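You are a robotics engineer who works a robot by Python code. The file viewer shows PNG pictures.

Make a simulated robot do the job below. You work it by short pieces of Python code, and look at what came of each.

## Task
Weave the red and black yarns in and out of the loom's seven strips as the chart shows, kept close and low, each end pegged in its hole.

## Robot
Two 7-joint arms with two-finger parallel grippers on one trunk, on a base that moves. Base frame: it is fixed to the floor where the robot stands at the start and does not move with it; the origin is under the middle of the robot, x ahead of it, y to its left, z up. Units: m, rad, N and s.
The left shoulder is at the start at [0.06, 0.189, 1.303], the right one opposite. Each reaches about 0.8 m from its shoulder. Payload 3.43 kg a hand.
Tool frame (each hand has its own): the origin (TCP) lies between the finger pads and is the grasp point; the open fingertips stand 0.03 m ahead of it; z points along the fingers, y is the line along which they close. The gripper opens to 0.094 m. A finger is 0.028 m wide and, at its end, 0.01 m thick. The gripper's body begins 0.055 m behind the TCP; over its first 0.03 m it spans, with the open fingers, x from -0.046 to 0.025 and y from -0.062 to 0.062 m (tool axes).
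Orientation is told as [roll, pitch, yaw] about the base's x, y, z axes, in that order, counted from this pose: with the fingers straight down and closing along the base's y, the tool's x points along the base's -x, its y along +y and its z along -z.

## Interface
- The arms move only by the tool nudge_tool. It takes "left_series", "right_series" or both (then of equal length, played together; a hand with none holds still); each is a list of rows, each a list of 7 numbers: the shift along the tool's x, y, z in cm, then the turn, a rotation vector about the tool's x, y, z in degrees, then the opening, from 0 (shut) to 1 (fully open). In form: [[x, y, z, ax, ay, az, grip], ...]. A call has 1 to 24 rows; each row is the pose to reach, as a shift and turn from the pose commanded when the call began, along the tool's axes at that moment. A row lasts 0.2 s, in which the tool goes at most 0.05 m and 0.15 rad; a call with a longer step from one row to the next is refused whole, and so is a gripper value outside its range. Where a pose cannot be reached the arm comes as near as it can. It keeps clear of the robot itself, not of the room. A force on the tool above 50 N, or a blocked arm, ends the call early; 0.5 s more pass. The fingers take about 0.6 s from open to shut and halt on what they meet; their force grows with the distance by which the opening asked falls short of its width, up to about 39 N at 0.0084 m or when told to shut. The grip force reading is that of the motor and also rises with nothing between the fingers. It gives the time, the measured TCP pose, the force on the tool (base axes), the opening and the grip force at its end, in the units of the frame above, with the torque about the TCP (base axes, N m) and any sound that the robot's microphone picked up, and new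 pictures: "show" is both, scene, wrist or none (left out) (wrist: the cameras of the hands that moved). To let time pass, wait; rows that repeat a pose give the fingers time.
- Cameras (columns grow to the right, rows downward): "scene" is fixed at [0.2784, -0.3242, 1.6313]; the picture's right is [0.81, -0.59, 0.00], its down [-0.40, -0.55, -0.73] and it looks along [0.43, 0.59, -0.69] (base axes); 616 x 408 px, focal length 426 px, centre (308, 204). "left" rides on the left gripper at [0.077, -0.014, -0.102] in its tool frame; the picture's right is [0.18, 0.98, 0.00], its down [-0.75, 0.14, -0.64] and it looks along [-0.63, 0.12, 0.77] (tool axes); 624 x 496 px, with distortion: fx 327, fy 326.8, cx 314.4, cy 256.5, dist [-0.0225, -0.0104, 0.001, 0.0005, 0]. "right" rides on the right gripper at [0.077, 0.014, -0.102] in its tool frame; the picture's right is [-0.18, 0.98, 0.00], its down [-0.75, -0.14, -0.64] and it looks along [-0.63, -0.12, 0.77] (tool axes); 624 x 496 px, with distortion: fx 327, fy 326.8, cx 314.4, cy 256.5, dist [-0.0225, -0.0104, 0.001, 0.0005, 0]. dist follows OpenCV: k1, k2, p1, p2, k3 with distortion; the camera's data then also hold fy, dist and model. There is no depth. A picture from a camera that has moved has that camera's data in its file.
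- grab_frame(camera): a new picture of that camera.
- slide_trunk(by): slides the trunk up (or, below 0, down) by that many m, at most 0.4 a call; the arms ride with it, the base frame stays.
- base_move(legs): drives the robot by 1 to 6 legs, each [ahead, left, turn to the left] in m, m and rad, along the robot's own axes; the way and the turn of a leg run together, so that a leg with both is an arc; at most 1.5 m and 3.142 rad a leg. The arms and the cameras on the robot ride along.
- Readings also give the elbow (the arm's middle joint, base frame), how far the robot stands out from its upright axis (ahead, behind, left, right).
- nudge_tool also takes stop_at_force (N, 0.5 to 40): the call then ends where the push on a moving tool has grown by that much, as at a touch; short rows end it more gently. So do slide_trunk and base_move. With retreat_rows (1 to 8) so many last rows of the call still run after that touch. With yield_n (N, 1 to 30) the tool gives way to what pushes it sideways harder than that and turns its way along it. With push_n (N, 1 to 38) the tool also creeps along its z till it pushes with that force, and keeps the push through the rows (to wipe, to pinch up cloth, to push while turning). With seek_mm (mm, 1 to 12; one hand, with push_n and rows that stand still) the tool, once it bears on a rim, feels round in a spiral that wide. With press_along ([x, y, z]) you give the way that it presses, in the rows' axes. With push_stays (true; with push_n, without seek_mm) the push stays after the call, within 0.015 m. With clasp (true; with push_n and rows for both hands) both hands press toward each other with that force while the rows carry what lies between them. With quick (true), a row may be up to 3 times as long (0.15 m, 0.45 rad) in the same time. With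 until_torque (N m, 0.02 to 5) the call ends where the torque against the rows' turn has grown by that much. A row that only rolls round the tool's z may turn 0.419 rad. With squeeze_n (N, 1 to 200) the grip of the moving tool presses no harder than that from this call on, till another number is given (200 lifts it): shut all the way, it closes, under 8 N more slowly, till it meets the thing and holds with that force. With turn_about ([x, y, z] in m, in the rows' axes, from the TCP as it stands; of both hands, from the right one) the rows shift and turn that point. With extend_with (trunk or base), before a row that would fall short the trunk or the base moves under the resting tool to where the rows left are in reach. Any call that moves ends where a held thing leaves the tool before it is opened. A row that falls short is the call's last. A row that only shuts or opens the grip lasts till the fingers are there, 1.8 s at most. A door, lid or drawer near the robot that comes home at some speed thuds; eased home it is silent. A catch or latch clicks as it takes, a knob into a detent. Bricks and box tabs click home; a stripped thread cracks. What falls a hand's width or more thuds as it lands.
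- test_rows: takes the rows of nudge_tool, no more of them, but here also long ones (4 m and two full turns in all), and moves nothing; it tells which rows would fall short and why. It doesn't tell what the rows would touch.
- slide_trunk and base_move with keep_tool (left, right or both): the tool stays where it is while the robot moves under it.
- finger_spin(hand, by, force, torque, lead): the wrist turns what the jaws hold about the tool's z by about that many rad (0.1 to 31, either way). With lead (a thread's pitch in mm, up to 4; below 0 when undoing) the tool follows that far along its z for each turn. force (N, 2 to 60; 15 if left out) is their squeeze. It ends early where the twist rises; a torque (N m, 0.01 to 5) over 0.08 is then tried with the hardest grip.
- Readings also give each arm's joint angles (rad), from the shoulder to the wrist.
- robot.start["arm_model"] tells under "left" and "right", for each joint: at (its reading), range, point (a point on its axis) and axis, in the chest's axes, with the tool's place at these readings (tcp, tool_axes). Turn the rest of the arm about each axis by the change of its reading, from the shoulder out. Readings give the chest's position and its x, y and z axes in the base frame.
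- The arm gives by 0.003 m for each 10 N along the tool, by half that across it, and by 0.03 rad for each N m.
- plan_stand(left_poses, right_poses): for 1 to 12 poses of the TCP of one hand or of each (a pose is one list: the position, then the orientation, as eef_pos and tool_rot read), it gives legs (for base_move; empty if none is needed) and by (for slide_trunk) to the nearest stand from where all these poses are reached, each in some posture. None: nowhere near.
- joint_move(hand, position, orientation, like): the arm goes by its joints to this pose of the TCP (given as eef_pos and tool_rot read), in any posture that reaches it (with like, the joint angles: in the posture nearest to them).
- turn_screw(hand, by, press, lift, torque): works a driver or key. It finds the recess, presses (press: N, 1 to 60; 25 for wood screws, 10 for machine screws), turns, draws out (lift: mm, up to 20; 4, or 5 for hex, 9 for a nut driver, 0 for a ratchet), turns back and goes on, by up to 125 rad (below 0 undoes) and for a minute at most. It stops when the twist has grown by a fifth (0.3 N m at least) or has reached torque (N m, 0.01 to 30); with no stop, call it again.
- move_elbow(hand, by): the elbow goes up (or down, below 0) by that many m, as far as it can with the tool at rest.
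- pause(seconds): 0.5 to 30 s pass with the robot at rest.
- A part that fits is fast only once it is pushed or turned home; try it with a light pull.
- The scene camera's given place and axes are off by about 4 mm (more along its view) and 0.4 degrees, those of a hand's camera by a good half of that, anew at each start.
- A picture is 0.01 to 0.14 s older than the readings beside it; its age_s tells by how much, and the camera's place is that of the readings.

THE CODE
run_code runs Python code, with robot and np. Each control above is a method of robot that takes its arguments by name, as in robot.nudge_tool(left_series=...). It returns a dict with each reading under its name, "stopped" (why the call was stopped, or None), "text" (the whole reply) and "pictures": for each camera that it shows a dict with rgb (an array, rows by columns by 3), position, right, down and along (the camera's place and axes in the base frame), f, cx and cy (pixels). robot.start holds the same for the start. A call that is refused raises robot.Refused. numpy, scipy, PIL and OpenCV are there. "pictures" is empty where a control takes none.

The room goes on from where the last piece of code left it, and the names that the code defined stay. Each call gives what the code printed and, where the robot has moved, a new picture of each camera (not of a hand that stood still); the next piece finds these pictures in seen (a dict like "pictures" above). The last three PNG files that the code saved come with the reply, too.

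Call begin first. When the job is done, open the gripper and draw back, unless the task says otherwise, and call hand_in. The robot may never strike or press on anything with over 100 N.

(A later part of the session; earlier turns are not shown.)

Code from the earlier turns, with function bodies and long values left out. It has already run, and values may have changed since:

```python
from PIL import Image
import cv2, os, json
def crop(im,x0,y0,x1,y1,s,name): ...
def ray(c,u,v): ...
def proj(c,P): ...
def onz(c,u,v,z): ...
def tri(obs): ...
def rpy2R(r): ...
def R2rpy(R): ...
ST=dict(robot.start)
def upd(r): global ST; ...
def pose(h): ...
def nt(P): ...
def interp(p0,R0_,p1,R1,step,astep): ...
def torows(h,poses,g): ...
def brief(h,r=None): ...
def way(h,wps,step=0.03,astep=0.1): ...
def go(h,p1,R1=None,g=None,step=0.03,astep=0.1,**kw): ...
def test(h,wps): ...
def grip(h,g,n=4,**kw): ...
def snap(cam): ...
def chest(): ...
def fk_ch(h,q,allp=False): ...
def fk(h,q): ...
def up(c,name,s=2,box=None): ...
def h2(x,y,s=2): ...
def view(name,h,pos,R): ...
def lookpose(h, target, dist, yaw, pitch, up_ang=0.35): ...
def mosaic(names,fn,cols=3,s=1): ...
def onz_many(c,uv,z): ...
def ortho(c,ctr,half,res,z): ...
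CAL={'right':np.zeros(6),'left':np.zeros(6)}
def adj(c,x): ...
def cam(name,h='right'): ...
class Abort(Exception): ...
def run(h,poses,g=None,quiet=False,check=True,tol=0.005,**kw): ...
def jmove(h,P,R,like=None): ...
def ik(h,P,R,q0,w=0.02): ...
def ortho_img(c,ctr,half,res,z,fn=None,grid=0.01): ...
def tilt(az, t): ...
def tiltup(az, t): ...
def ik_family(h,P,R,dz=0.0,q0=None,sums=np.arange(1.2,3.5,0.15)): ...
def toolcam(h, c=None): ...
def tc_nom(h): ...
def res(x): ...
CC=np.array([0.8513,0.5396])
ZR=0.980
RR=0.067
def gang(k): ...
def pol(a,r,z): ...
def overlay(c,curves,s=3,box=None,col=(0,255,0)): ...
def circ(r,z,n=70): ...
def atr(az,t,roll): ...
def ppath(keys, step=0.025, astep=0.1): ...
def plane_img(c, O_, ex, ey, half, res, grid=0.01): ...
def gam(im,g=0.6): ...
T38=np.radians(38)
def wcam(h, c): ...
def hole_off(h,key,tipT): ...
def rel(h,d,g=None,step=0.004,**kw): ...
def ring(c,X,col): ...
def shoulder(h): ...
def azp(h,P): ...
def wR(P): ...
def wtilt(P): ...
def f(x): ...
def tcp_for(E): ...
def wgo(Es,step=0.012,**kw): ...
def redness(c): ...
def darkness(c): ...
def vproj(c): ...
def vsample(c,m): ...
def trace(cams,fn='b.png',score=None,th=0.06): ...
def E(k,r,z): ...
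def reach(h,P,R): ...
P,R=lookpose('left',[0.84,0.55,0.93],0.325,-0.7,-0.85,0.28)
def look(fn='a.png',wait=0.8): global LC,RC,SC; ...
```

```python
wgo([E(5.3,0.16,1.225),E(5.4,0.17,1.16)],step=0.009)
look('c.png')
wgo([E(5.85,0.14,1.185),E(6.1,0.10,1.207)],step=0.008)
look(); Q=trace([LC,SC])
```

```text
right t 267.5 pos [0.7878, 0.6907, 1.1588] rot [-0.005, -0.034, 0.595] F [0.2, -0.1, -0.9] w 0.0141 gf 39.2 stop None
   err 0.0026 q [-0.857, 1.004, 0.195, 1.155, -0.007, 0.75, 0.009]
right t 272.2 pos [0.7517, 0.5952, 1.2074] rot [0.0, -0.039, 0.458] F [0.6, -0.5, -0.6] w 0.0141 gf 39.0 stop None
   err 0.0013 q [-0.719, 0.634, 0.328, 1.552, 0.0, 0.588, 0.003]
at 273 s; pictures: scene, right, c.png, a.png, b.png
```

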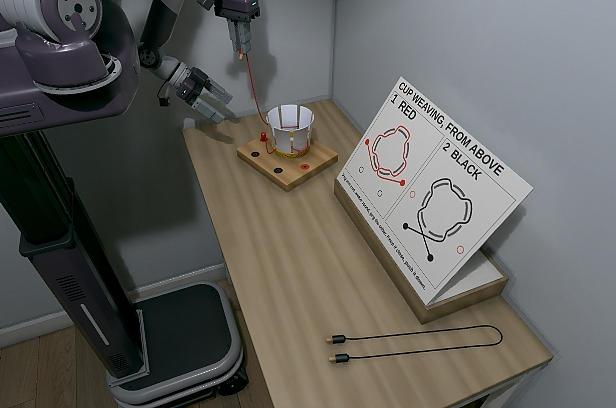

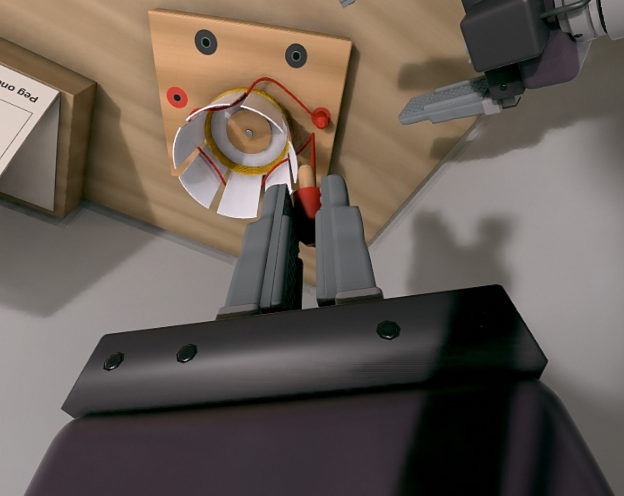

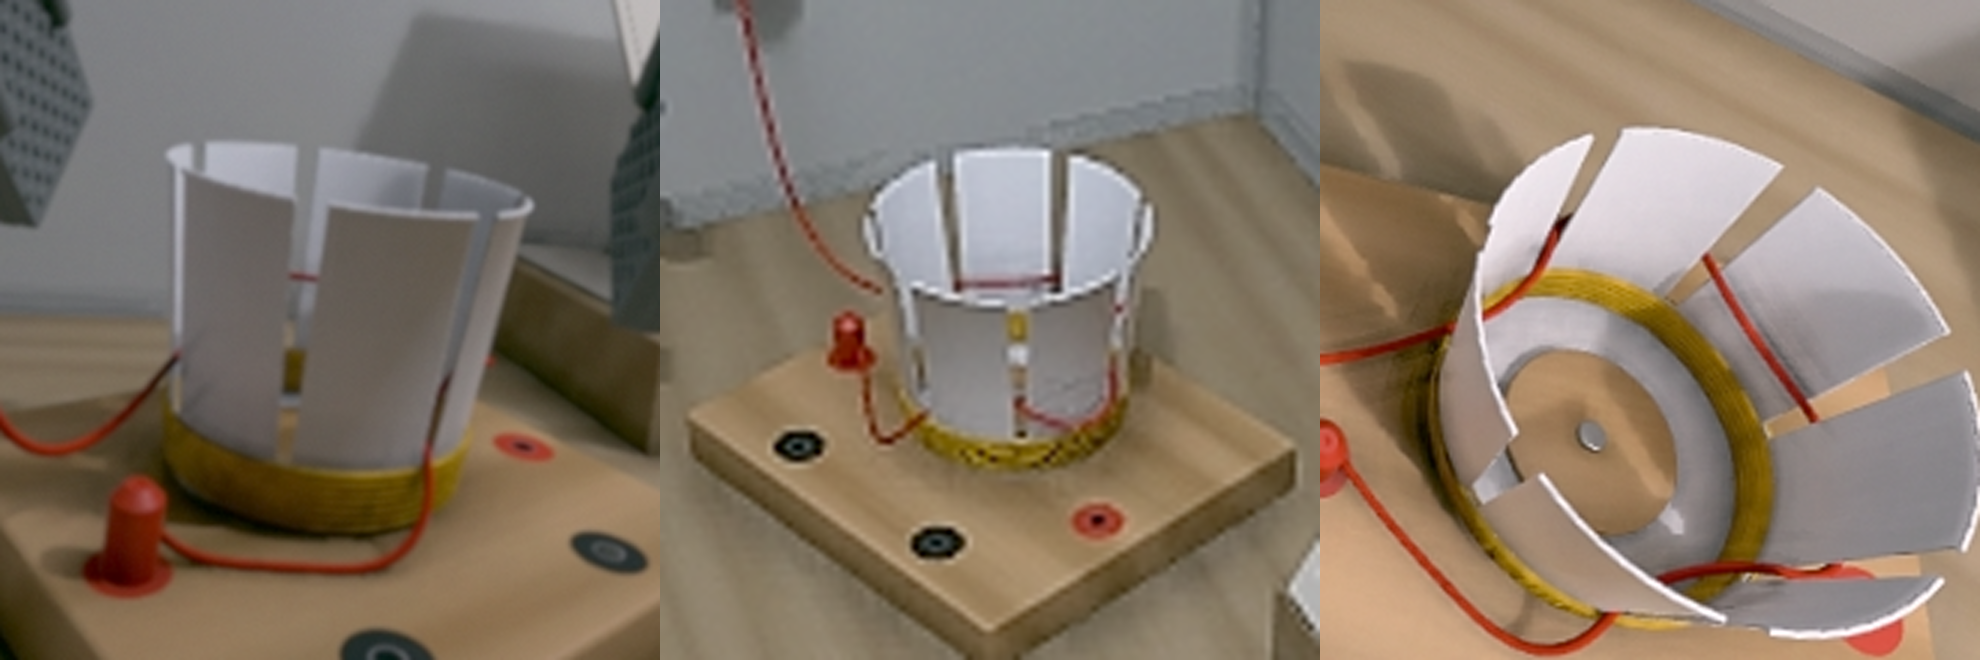

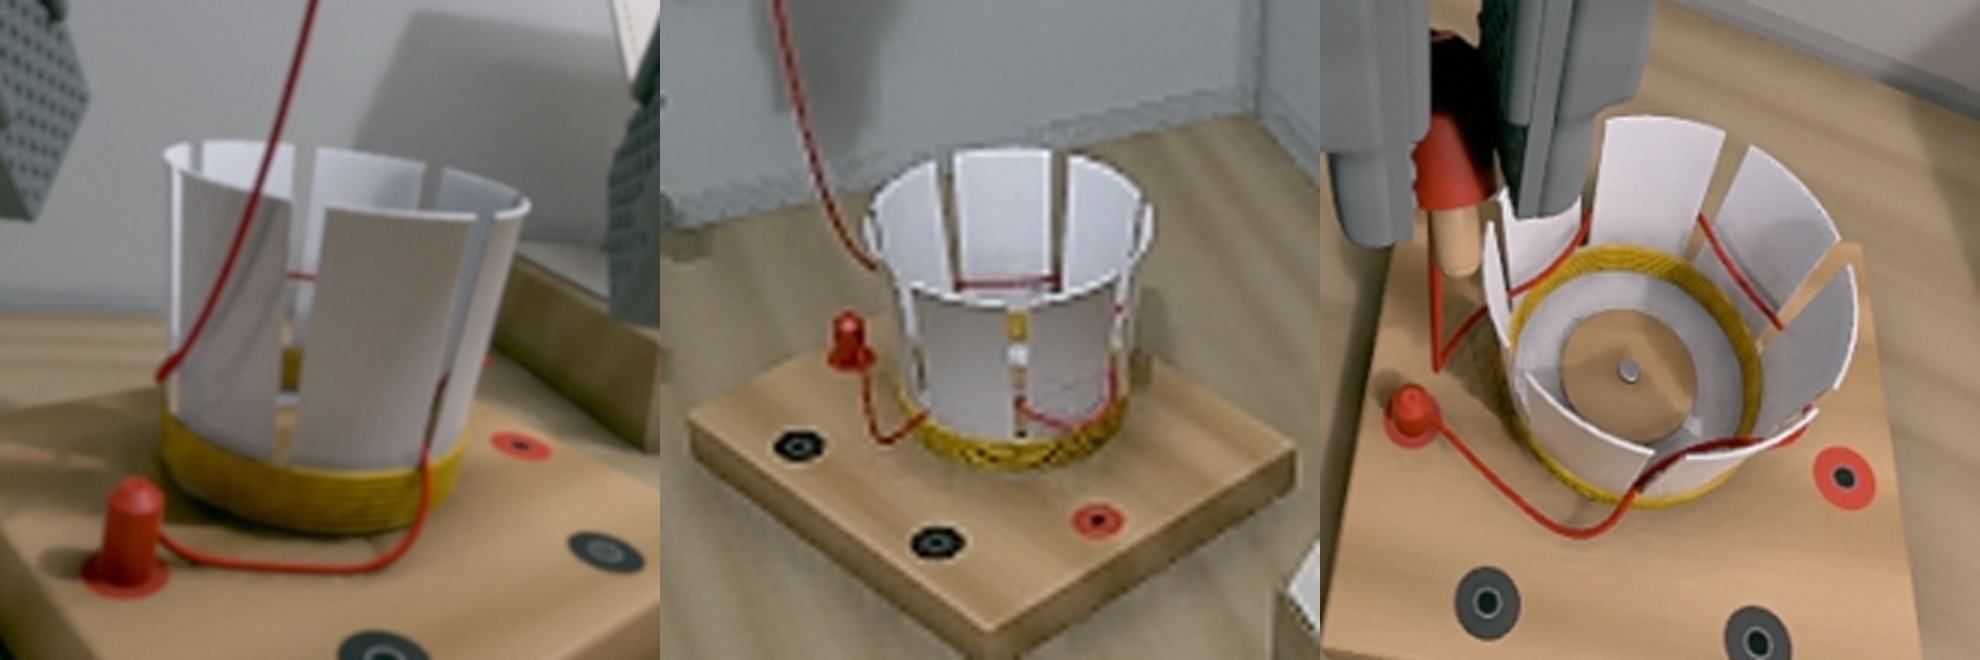

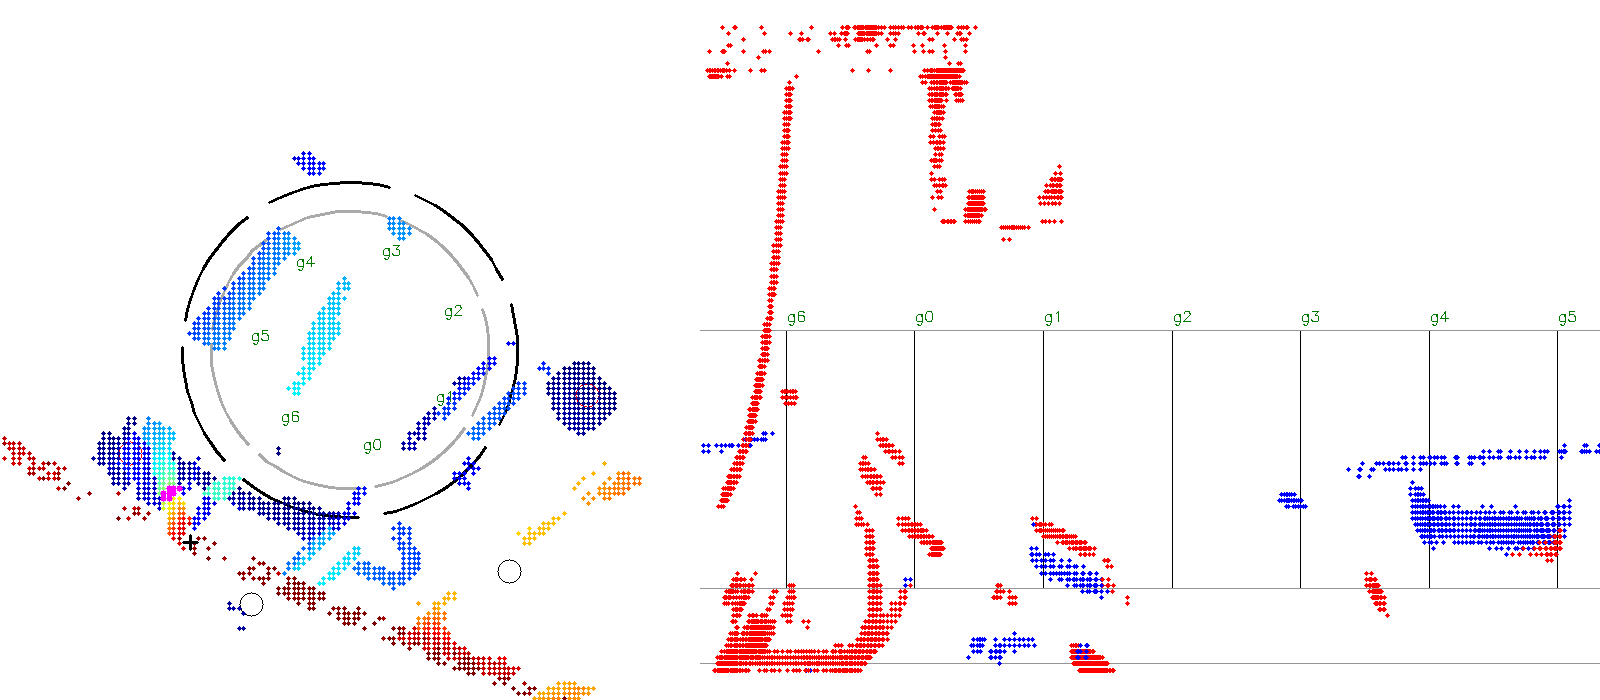

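```python
wgo([E(6.22,0.075,1.207),E(6.5,0.035,1.204)],step=0.005)
look()
```

```text
right t 277.0 pos [0.7975, 0.5446, 1.2028] rot [0.003, -0.051, 0.32] F [1.2, 0.7, 0.1] w 0.0141 gf 39.3 stop None
   err 0.0019 q [-0.578, 0.695, 0.304, 1.471, 0.005, 0.62, -0.003]
at 278 s; pictures: scene, right, a.png
```

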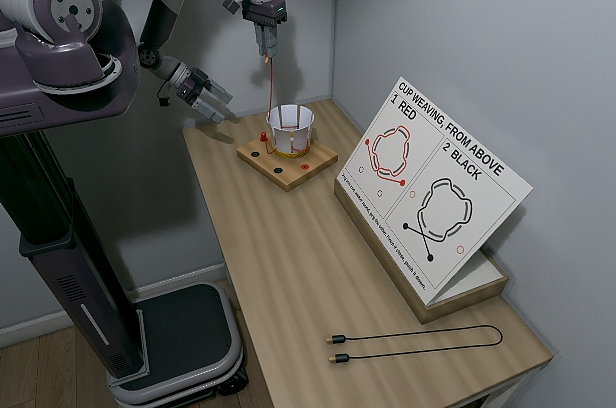

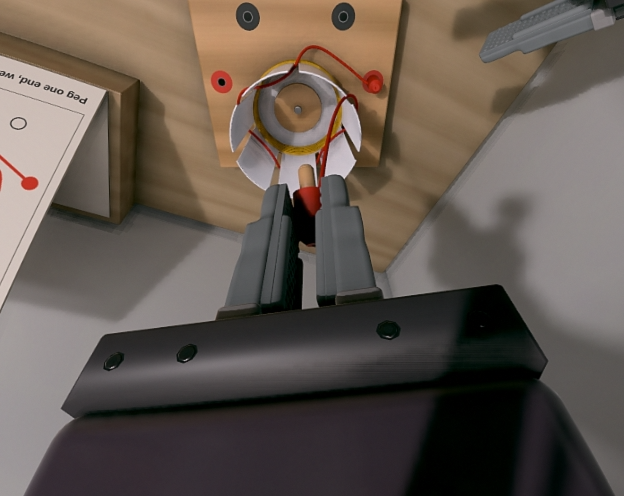

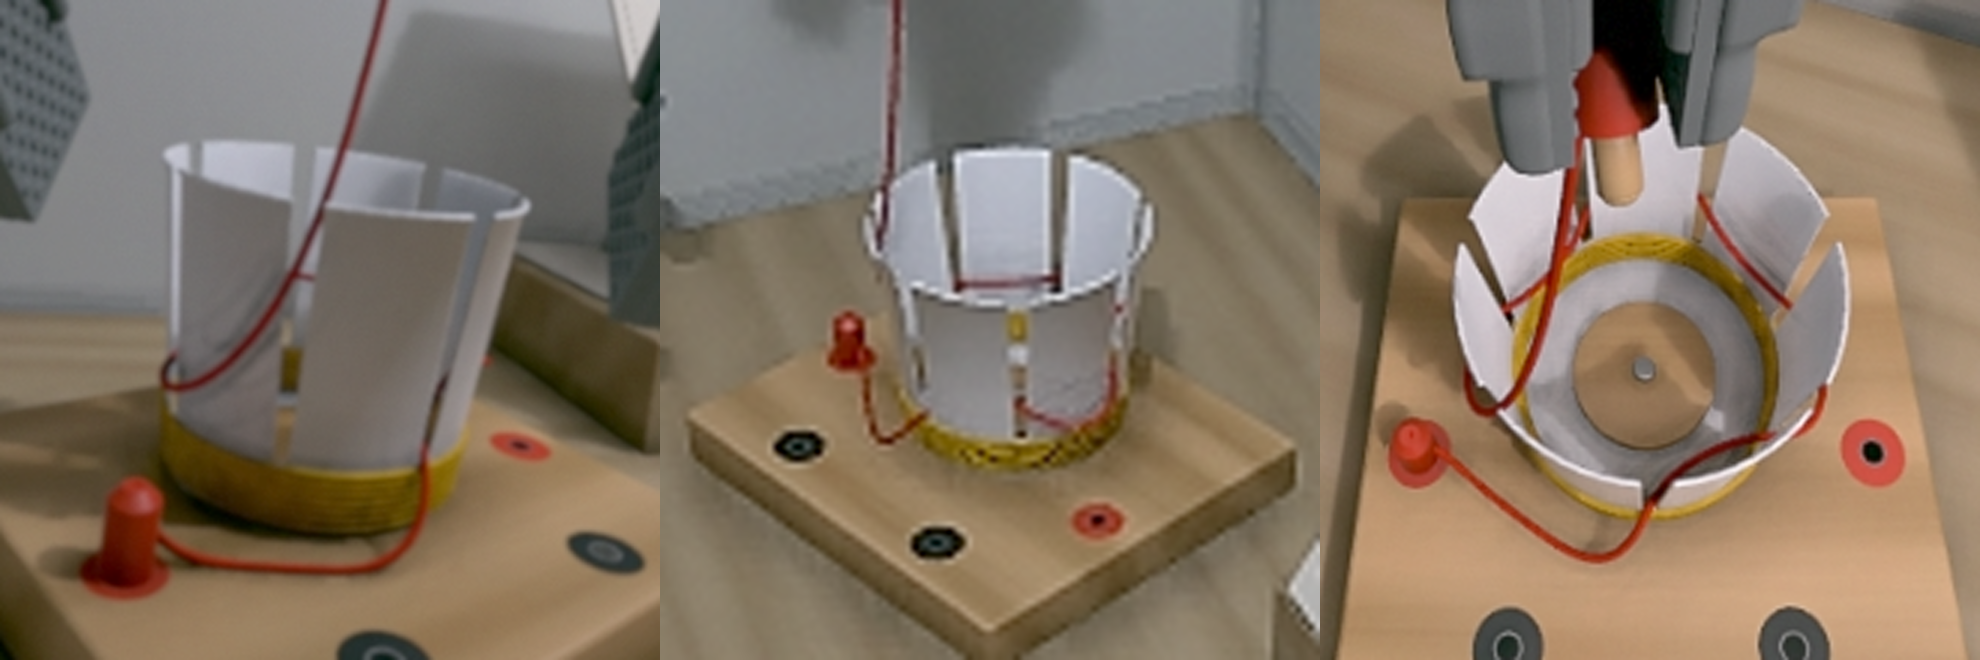

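```python
wgo([E(5.0,0.012,1.203),E(2.7,0.03,1.192)],step=0.005)
look()
```

```text
right t 281.1 pos [0.8535, 0.5212, 1.1933] rot [-0.002, -0.083, 0.244] F [-1.1, 0.5, 0.5] w 0.0141 gf 39.4 stop None
   err 0.0021 q [-0.501, 0.853, 0.239, 1.272, -0.003, 0.691, 0.003]
at 282 s; pictures: scene, right, a.png
```

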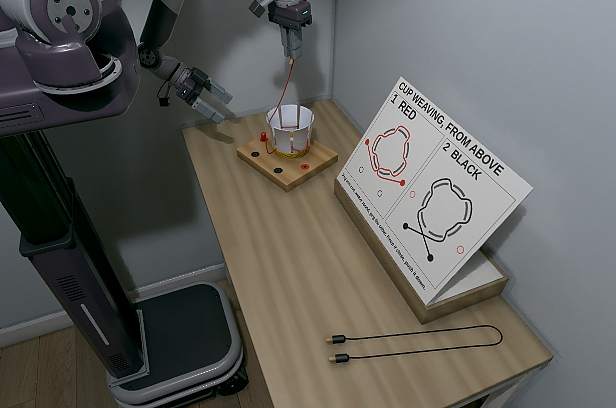

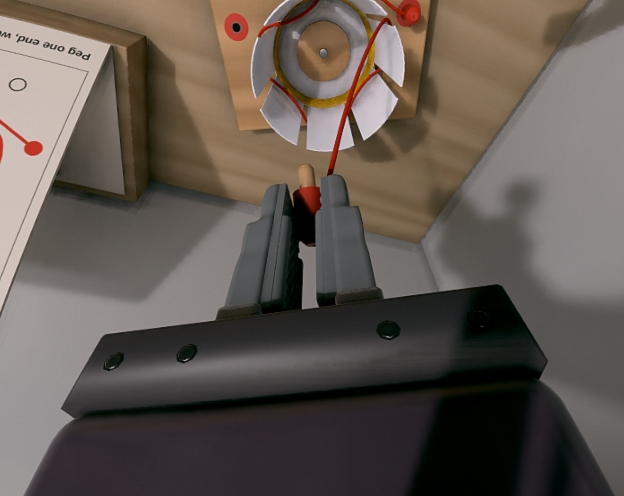

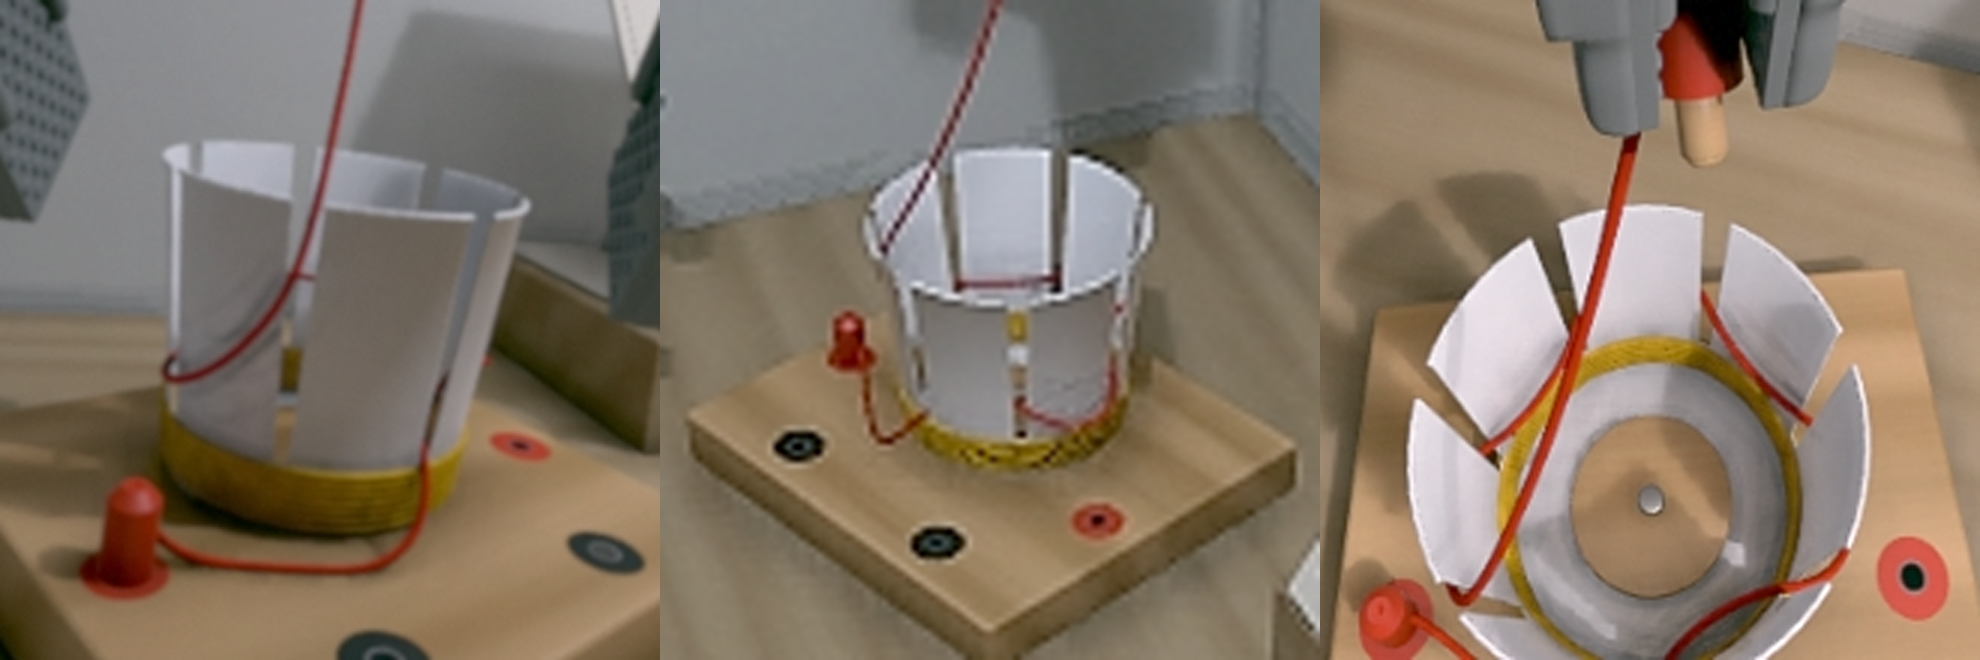

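```python
wgo([E(2.0,0.045,1.17),E(1.8,0.052,1.135)],step=0.006)
look('c.png')
wgo([E(0.6,0.04,1.148),E(0.05,0.06,1.158)],step=0.006)
look(); Q=trace([LC,SC,RC],th=0.03)
```

```text
right t 285.0 pos [0.8402, 0.487, 1.1329] rot [0.003, 0.006, 0.177] F [-0.9, 0.8, -0.5] w 0.0141 gf 39.0 stop None
   err 0.0029 q [-0.438, 0.97, 0.271, 1.229, 0.003, 0.677, 0.002]
right t 289.2 pos [0.7693, 0.5254, 1.1582] rot [-0.002, 0.0, 0.293] F [-0.4, 0.4, -0.6] w 0.0141 gf 39.4 stop None
   err 0.0014 q [-0.557, 0.717, 0.384, 1.513, -0.003, 0.524, 0.009]
at 290 s; pictures: scene, right, c.png, a.png, b.png
```

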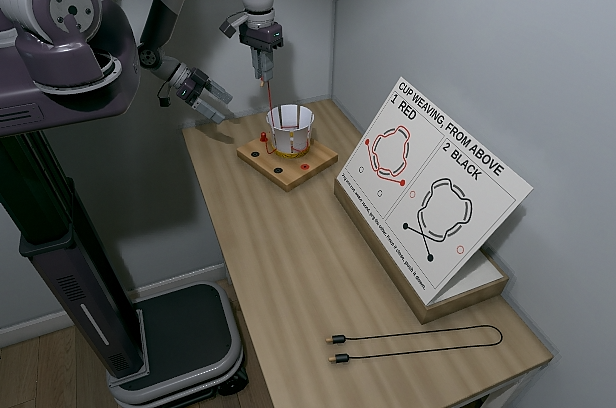

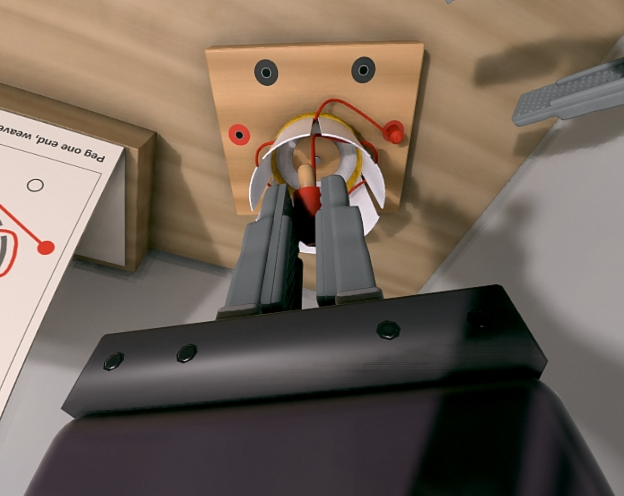

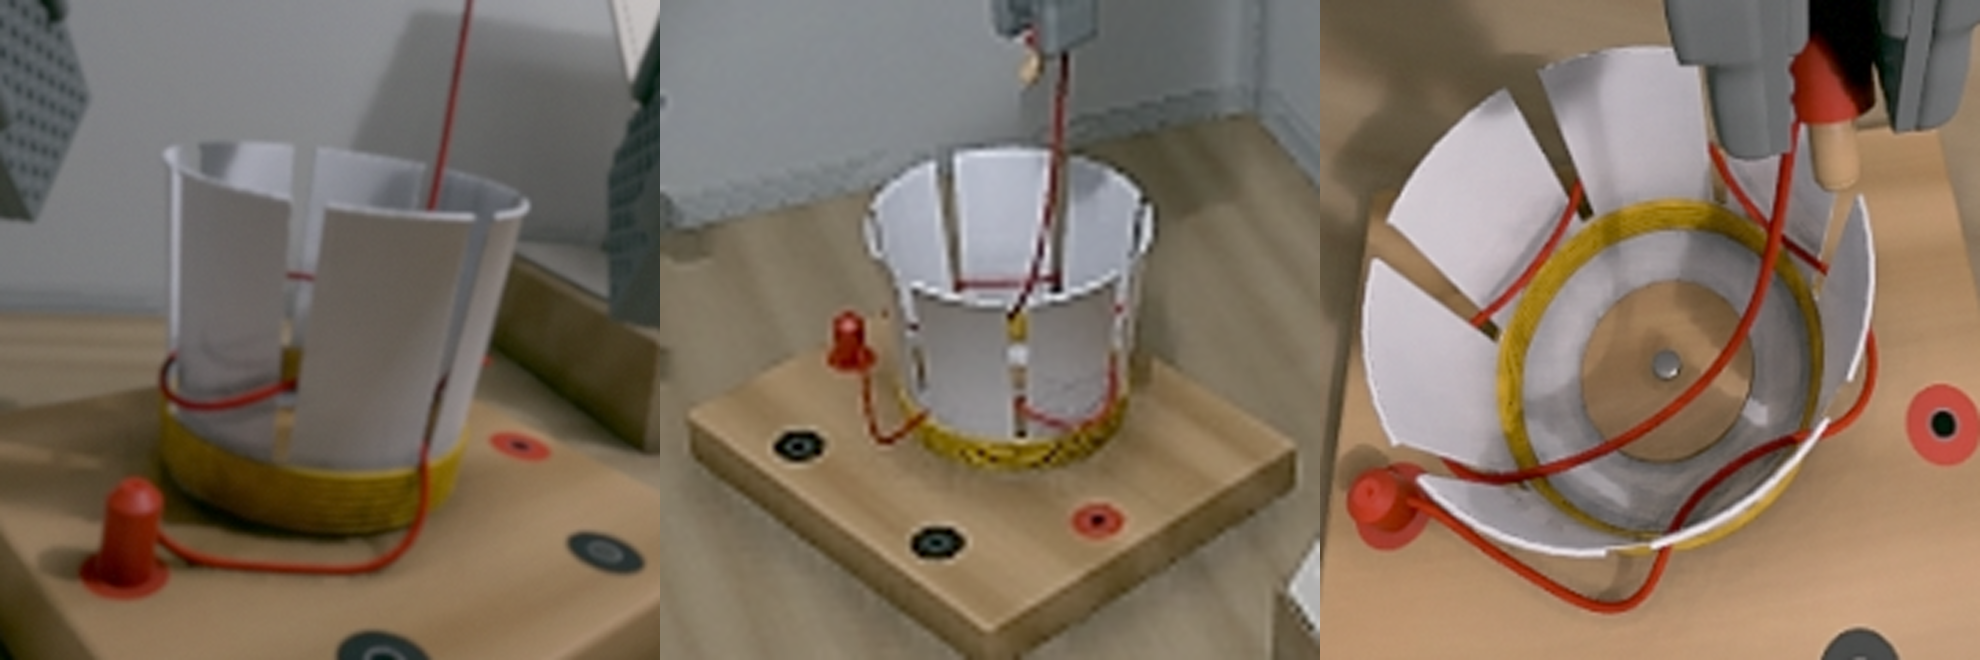

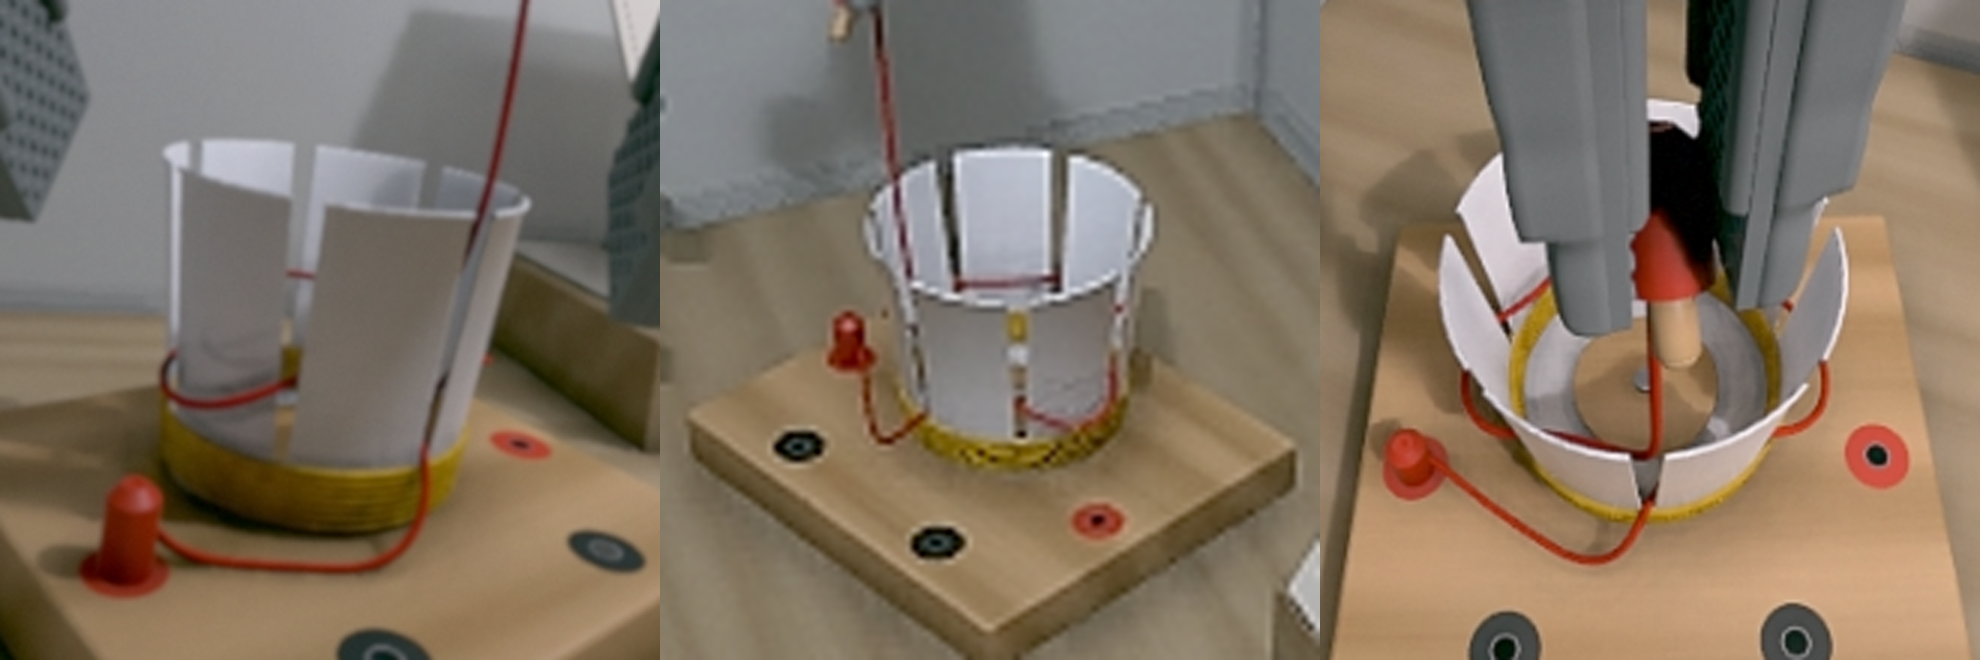

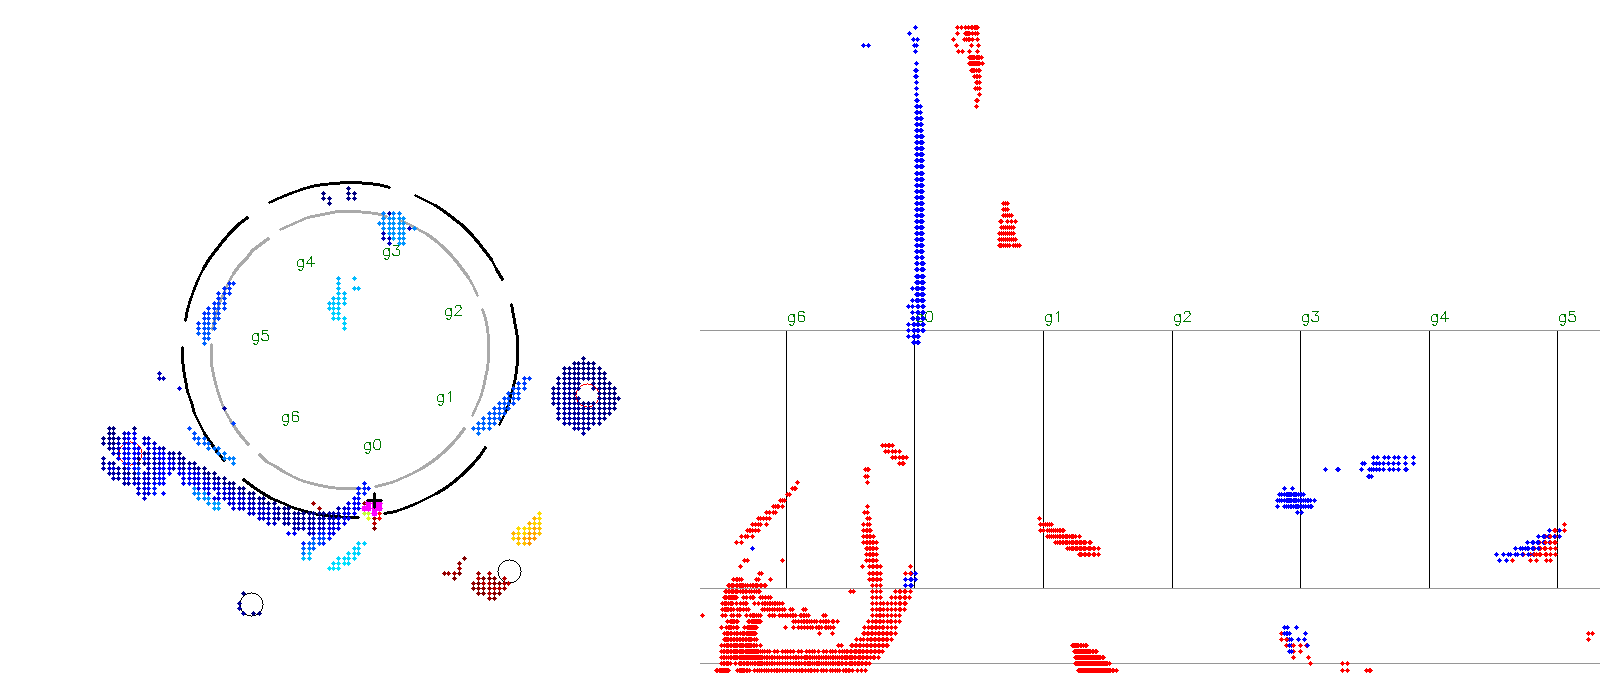

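```python
wgo([E(0.05,0.10,1.152),E(0.2,0.125,1.135)],step=0.006)
look('c.png')
wgo([E(0.45,0.16,1.09),E(0.55,0.17,1.04)],step=0.008)
look(); print(ST['right_joint angles'])
```

```text
right t 293.2 pos [0.7096, 0.4982, 1.1337] rot [0.005, -0.002, 0.279] F [0.0, 0.6, -0.2] w 0.0141 gf 38.6 stop None
   err 0.0016 q [-0.529, 0.611, 0.513, 1.712, 0.014, 0.302, -0.023]
right t 298.0 pos [0.6941, 0.4389, 1.0407] rot [-0.002, -0.003, 0.115] F [0.0, 0.1, -0.3] w 0.0141 gf 38.7 stop None
   err 0.0032 q [-0.375, 0.831, 0.611, 1.62, -0.012, 0.075, 0.014]
[-0.375, 0.831, 0.613, 1.621, -0.012, 0.073, 0.014]
at 299 s; pictures: scene, right, c.png, a.png
```

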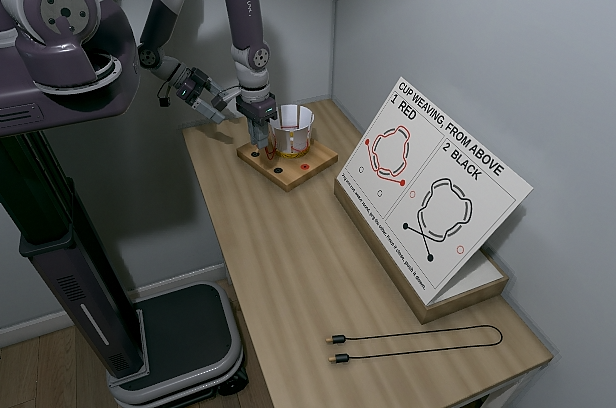

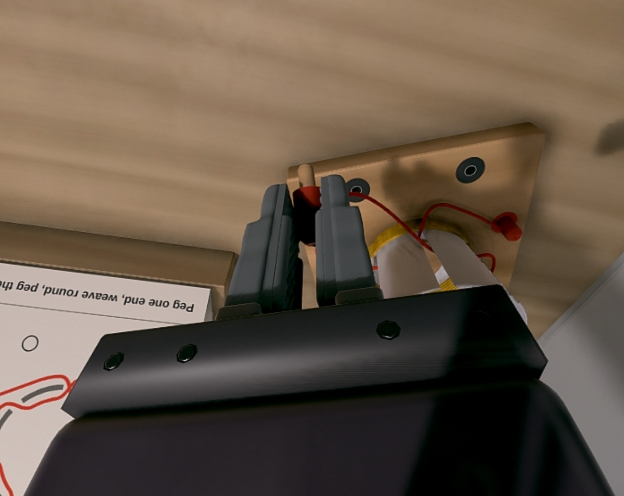

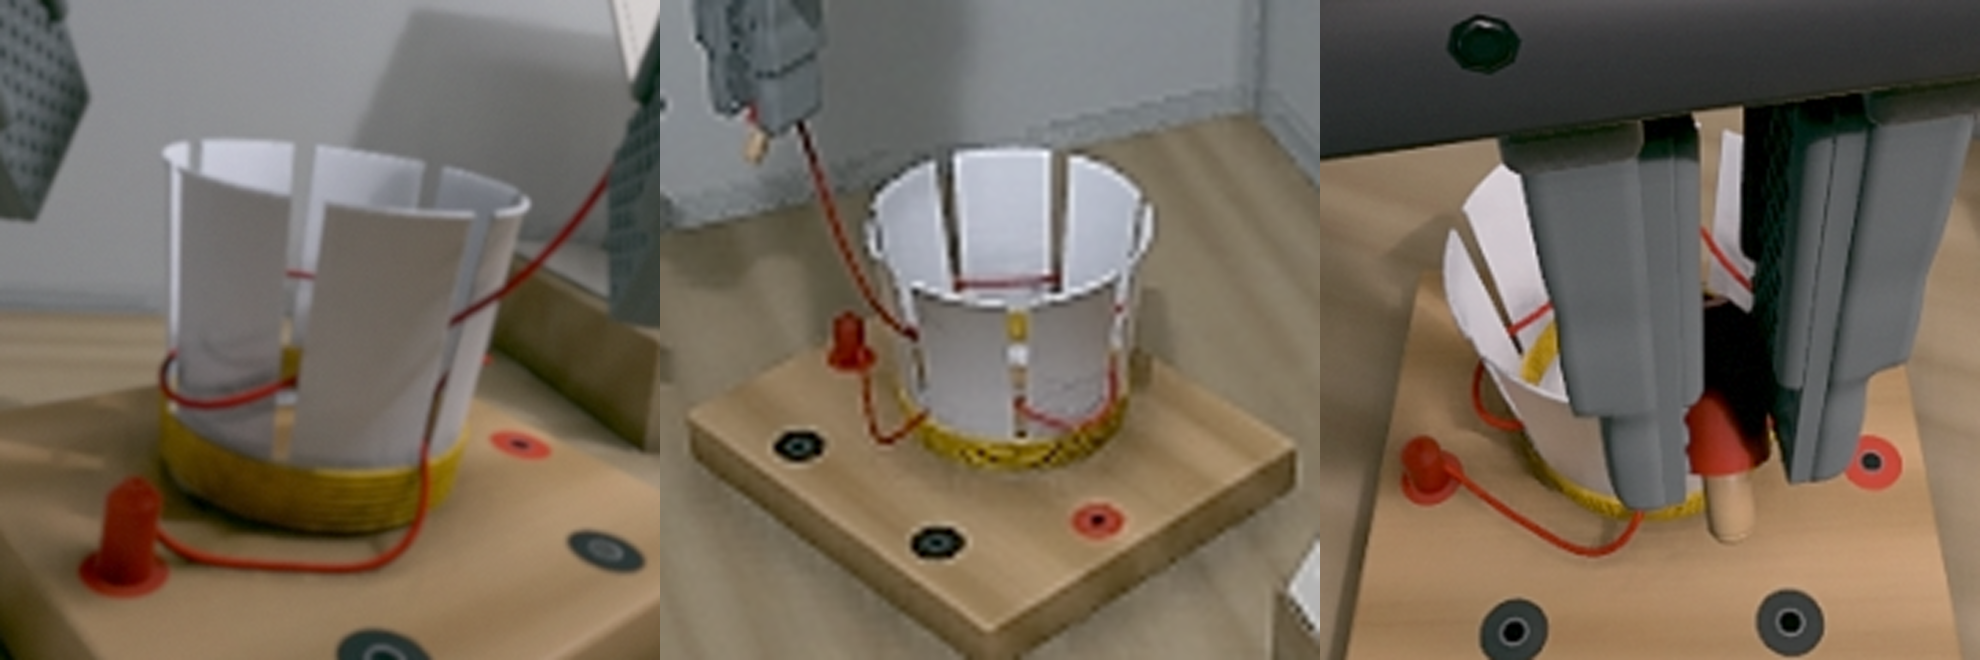

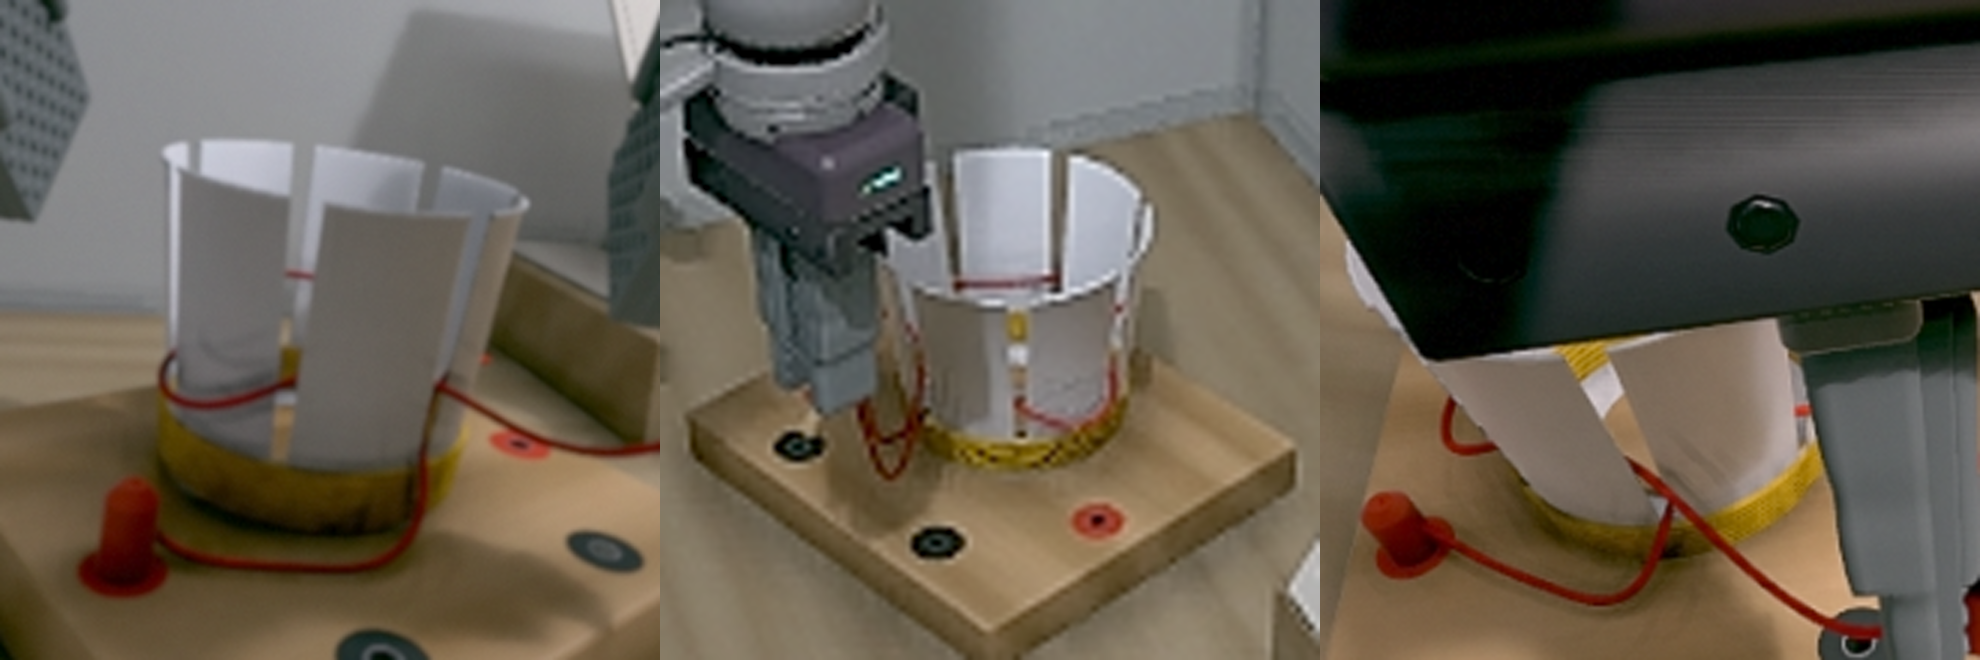

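```python
P,R=pose('right'); P1=np.array([0.715,0.39,0.975]); ps=[]
for i in range(1,17):
    p_=P+(P1-P)*i/16; ps.append((p_,tilt(azp('right',p_),T38*i/16)))
run('right',ps); print(ST['right_joint angles'])
a0=azp('right',P1)
run('right',ppath([list(P1)+[a0,T38,0],[0.735,0.365,0.925,0.75,T38,0]],step=0.008,astep=0.06)); print(ST['right_joint angles'])
look('c.png')
go('left',[0.74,0.66,1.25],tilt(-0.4,0.7)); print(ST['left_joint angles'])
r=upd(robot.slide_trunk(by=-0.17,keep_tool='right')); brief('right'); brief('left'); print(ST['right_joint angles'],ST['left_joint angles'],ST['chest position'])
```

```text
right t 302.4 pos [0.7148, 0.3888, 0.9769] rot [0.006, -0.666, -0.035] F [0.4, -0.4, -0.8] w 0.0141 gf 39.2 stop None
   err 0.0023 q [-0.229, 0.965, 1.004, 1.431, -0.002, -0.925, 0.005]
[-0.229, 0.965, 1.004, 1.431, -0.002, -0.925, 0.005]
right t 306.5 pos [0.7336, 0.367, 0.9224] rot [0.003, -0.657, 0.747] F [0.0, 0.0, -0.1] w 0.0141 gf 39.1 stop None
   err 0.0036 q [0.136, 1.295, 0.709, 1.178, -1.1, -0.674, -0.058]
[0.136, 1.295, 0.709, 1.178, -1.1, -0.674, -0.058]
left hand would fall short: row 2, 3, 4, 5, 6, 7, 8 (row 2: the arm would meet the robot's body; short by 0.019 m and 0.035 rad; another posture of the arm reaches the last pose; with extend_with the robot looks for a place from which the rows are in reach)
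Traceback (most recent call last):
  File "code69", line 9, in <module>
    go('left',[0.74,0.66,1.25],tilt(-0.4,0.7)); print(ST['left_joint angles'])
    ~~^^^^^^^^^^^^^^^^^^^^^^^^^^^^^^^^^^^^^^^^
  File "code4", line 43, in go
    return run(h,way(h,[(p1,R1)],step,astep),g,**kw)
  File "code14", line 11, in run
    if 'every row is in reach' not in t: print(t); raise Abort('reach')
                                                   ^^^^^^^^^^^^^^^^^^^^
Abort: reach
at 307 s; pictures: scene, right, c.png
```

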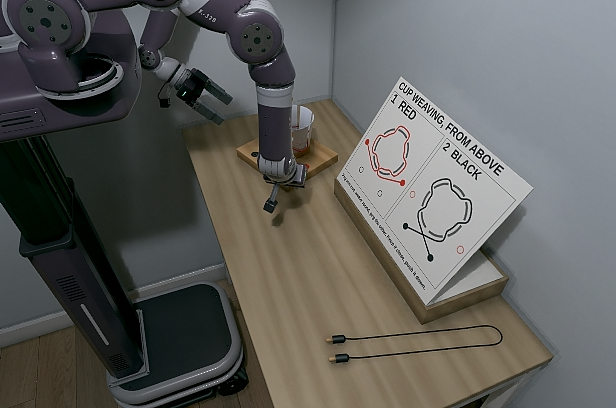

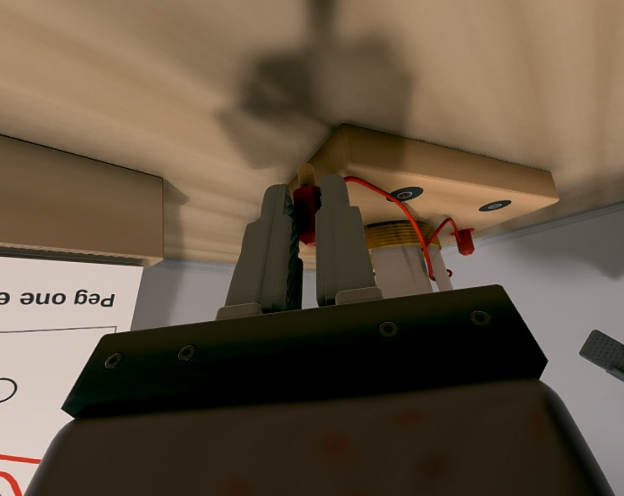

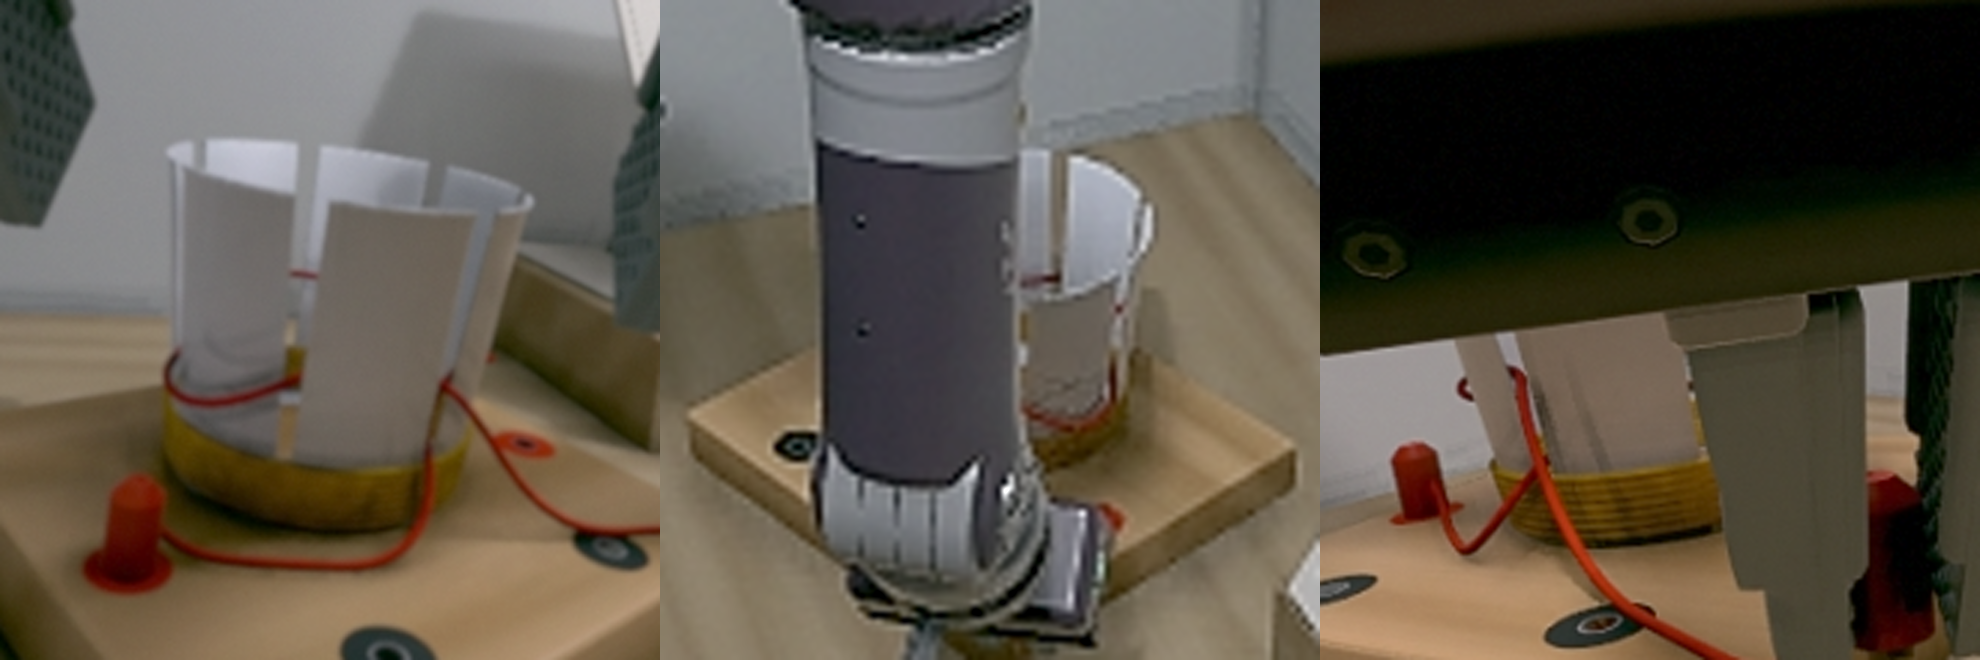

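```python
go('left',[0.75,0.64,1.07],tilt(-0.6,0.6),quiet=True)
Pa=np.array([0.80,0.62,1.12]); go('left',Pa,tilt(azp('left',Pa),0.45),astep=0.06); print(ST['left_joint angles'])
Pb=np.array([0.82,0.60,1.12]); go('left',Pb,tilt(azp('left',Pb),0.0),astep=0.05); print(ST['left_joint angles'])
r=upd(robot.slide_trunk(by=-0.12,keep_tool='both')); brief('right'); brief('left'); print(ST['right_joint angles'],ST['left_joint angles'],ST['chest position'])
go('left',[0.835,0.555,1.09],tilt(-0.3,0.0)); 
c=wcam('left',snap('left')); Image.fromarray(overlay(c,[circ(RR,ZR),circ(0.05,0.92)],3,(160,0,480,300))).save('a.png')
```

```text
left t 310.4 pos [0.797, 0.6183, 1.1212] rot [0.001, -0.452, -0.398] F [-0.5, -0.5, -0.1] w 0.0937 gf 0.0 stop None
   err 0.0037 q [-0.147, 0.435, 0.805, 1.834, 0.01, -0.387, -0.003]
[-0.147, 0.435, 0.805, 1.834, 0.01, -0.387, -0.003]
left t 312.8 pos [0.821, 0.6012, 1.1196] rot [-0.001, 0.001, -0.415] F [0.3, 0.3, -0.3] w 0.0937 gf 0.1 stop None
   err 0.0016 q [-0.161, 0.689, 0.501, 1.552, 0.003, 0.396, 0.0]
[-0.161, 0.689, 0.501, 1.552, 0.003, 0.396, 0.0]
right t 316.1 pos [0.7324, 0.3665, 0.9219] rot [0.003, -0.658, 0.747] F [0.1, 0.2, 0.4] w 0.0141 gf 38.8 stop None
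left t 316.1 pos [0.8208, 0.6015, 1.121] rot [-0.001, 0.001, -0.415] F [-0.5, 0.8, -0.1] w 0.0937 gf 0.0 stop None
[0.138, 1.157, 0.744, 1.292, -1.091, -0.679, -0.07] [-0.161, 0.557, 0.567, 1.534, 0.002, 0.478, 0.0] [0.3505, 0.5963, 1.3791]
left t 317.6 pos [0.8349, 0.5547, 1.093] rot [0.0, -0.003, -0.297] F [-0.6, -0.5, 0.1] w 0.0937 gf 0.1 stop None
   err 0.0030 q [-0.244, 0.721, 0.524, 1.374, 0.0, 0.518, 0.206]
at 318 s; pictures: scene, left, a.png
```

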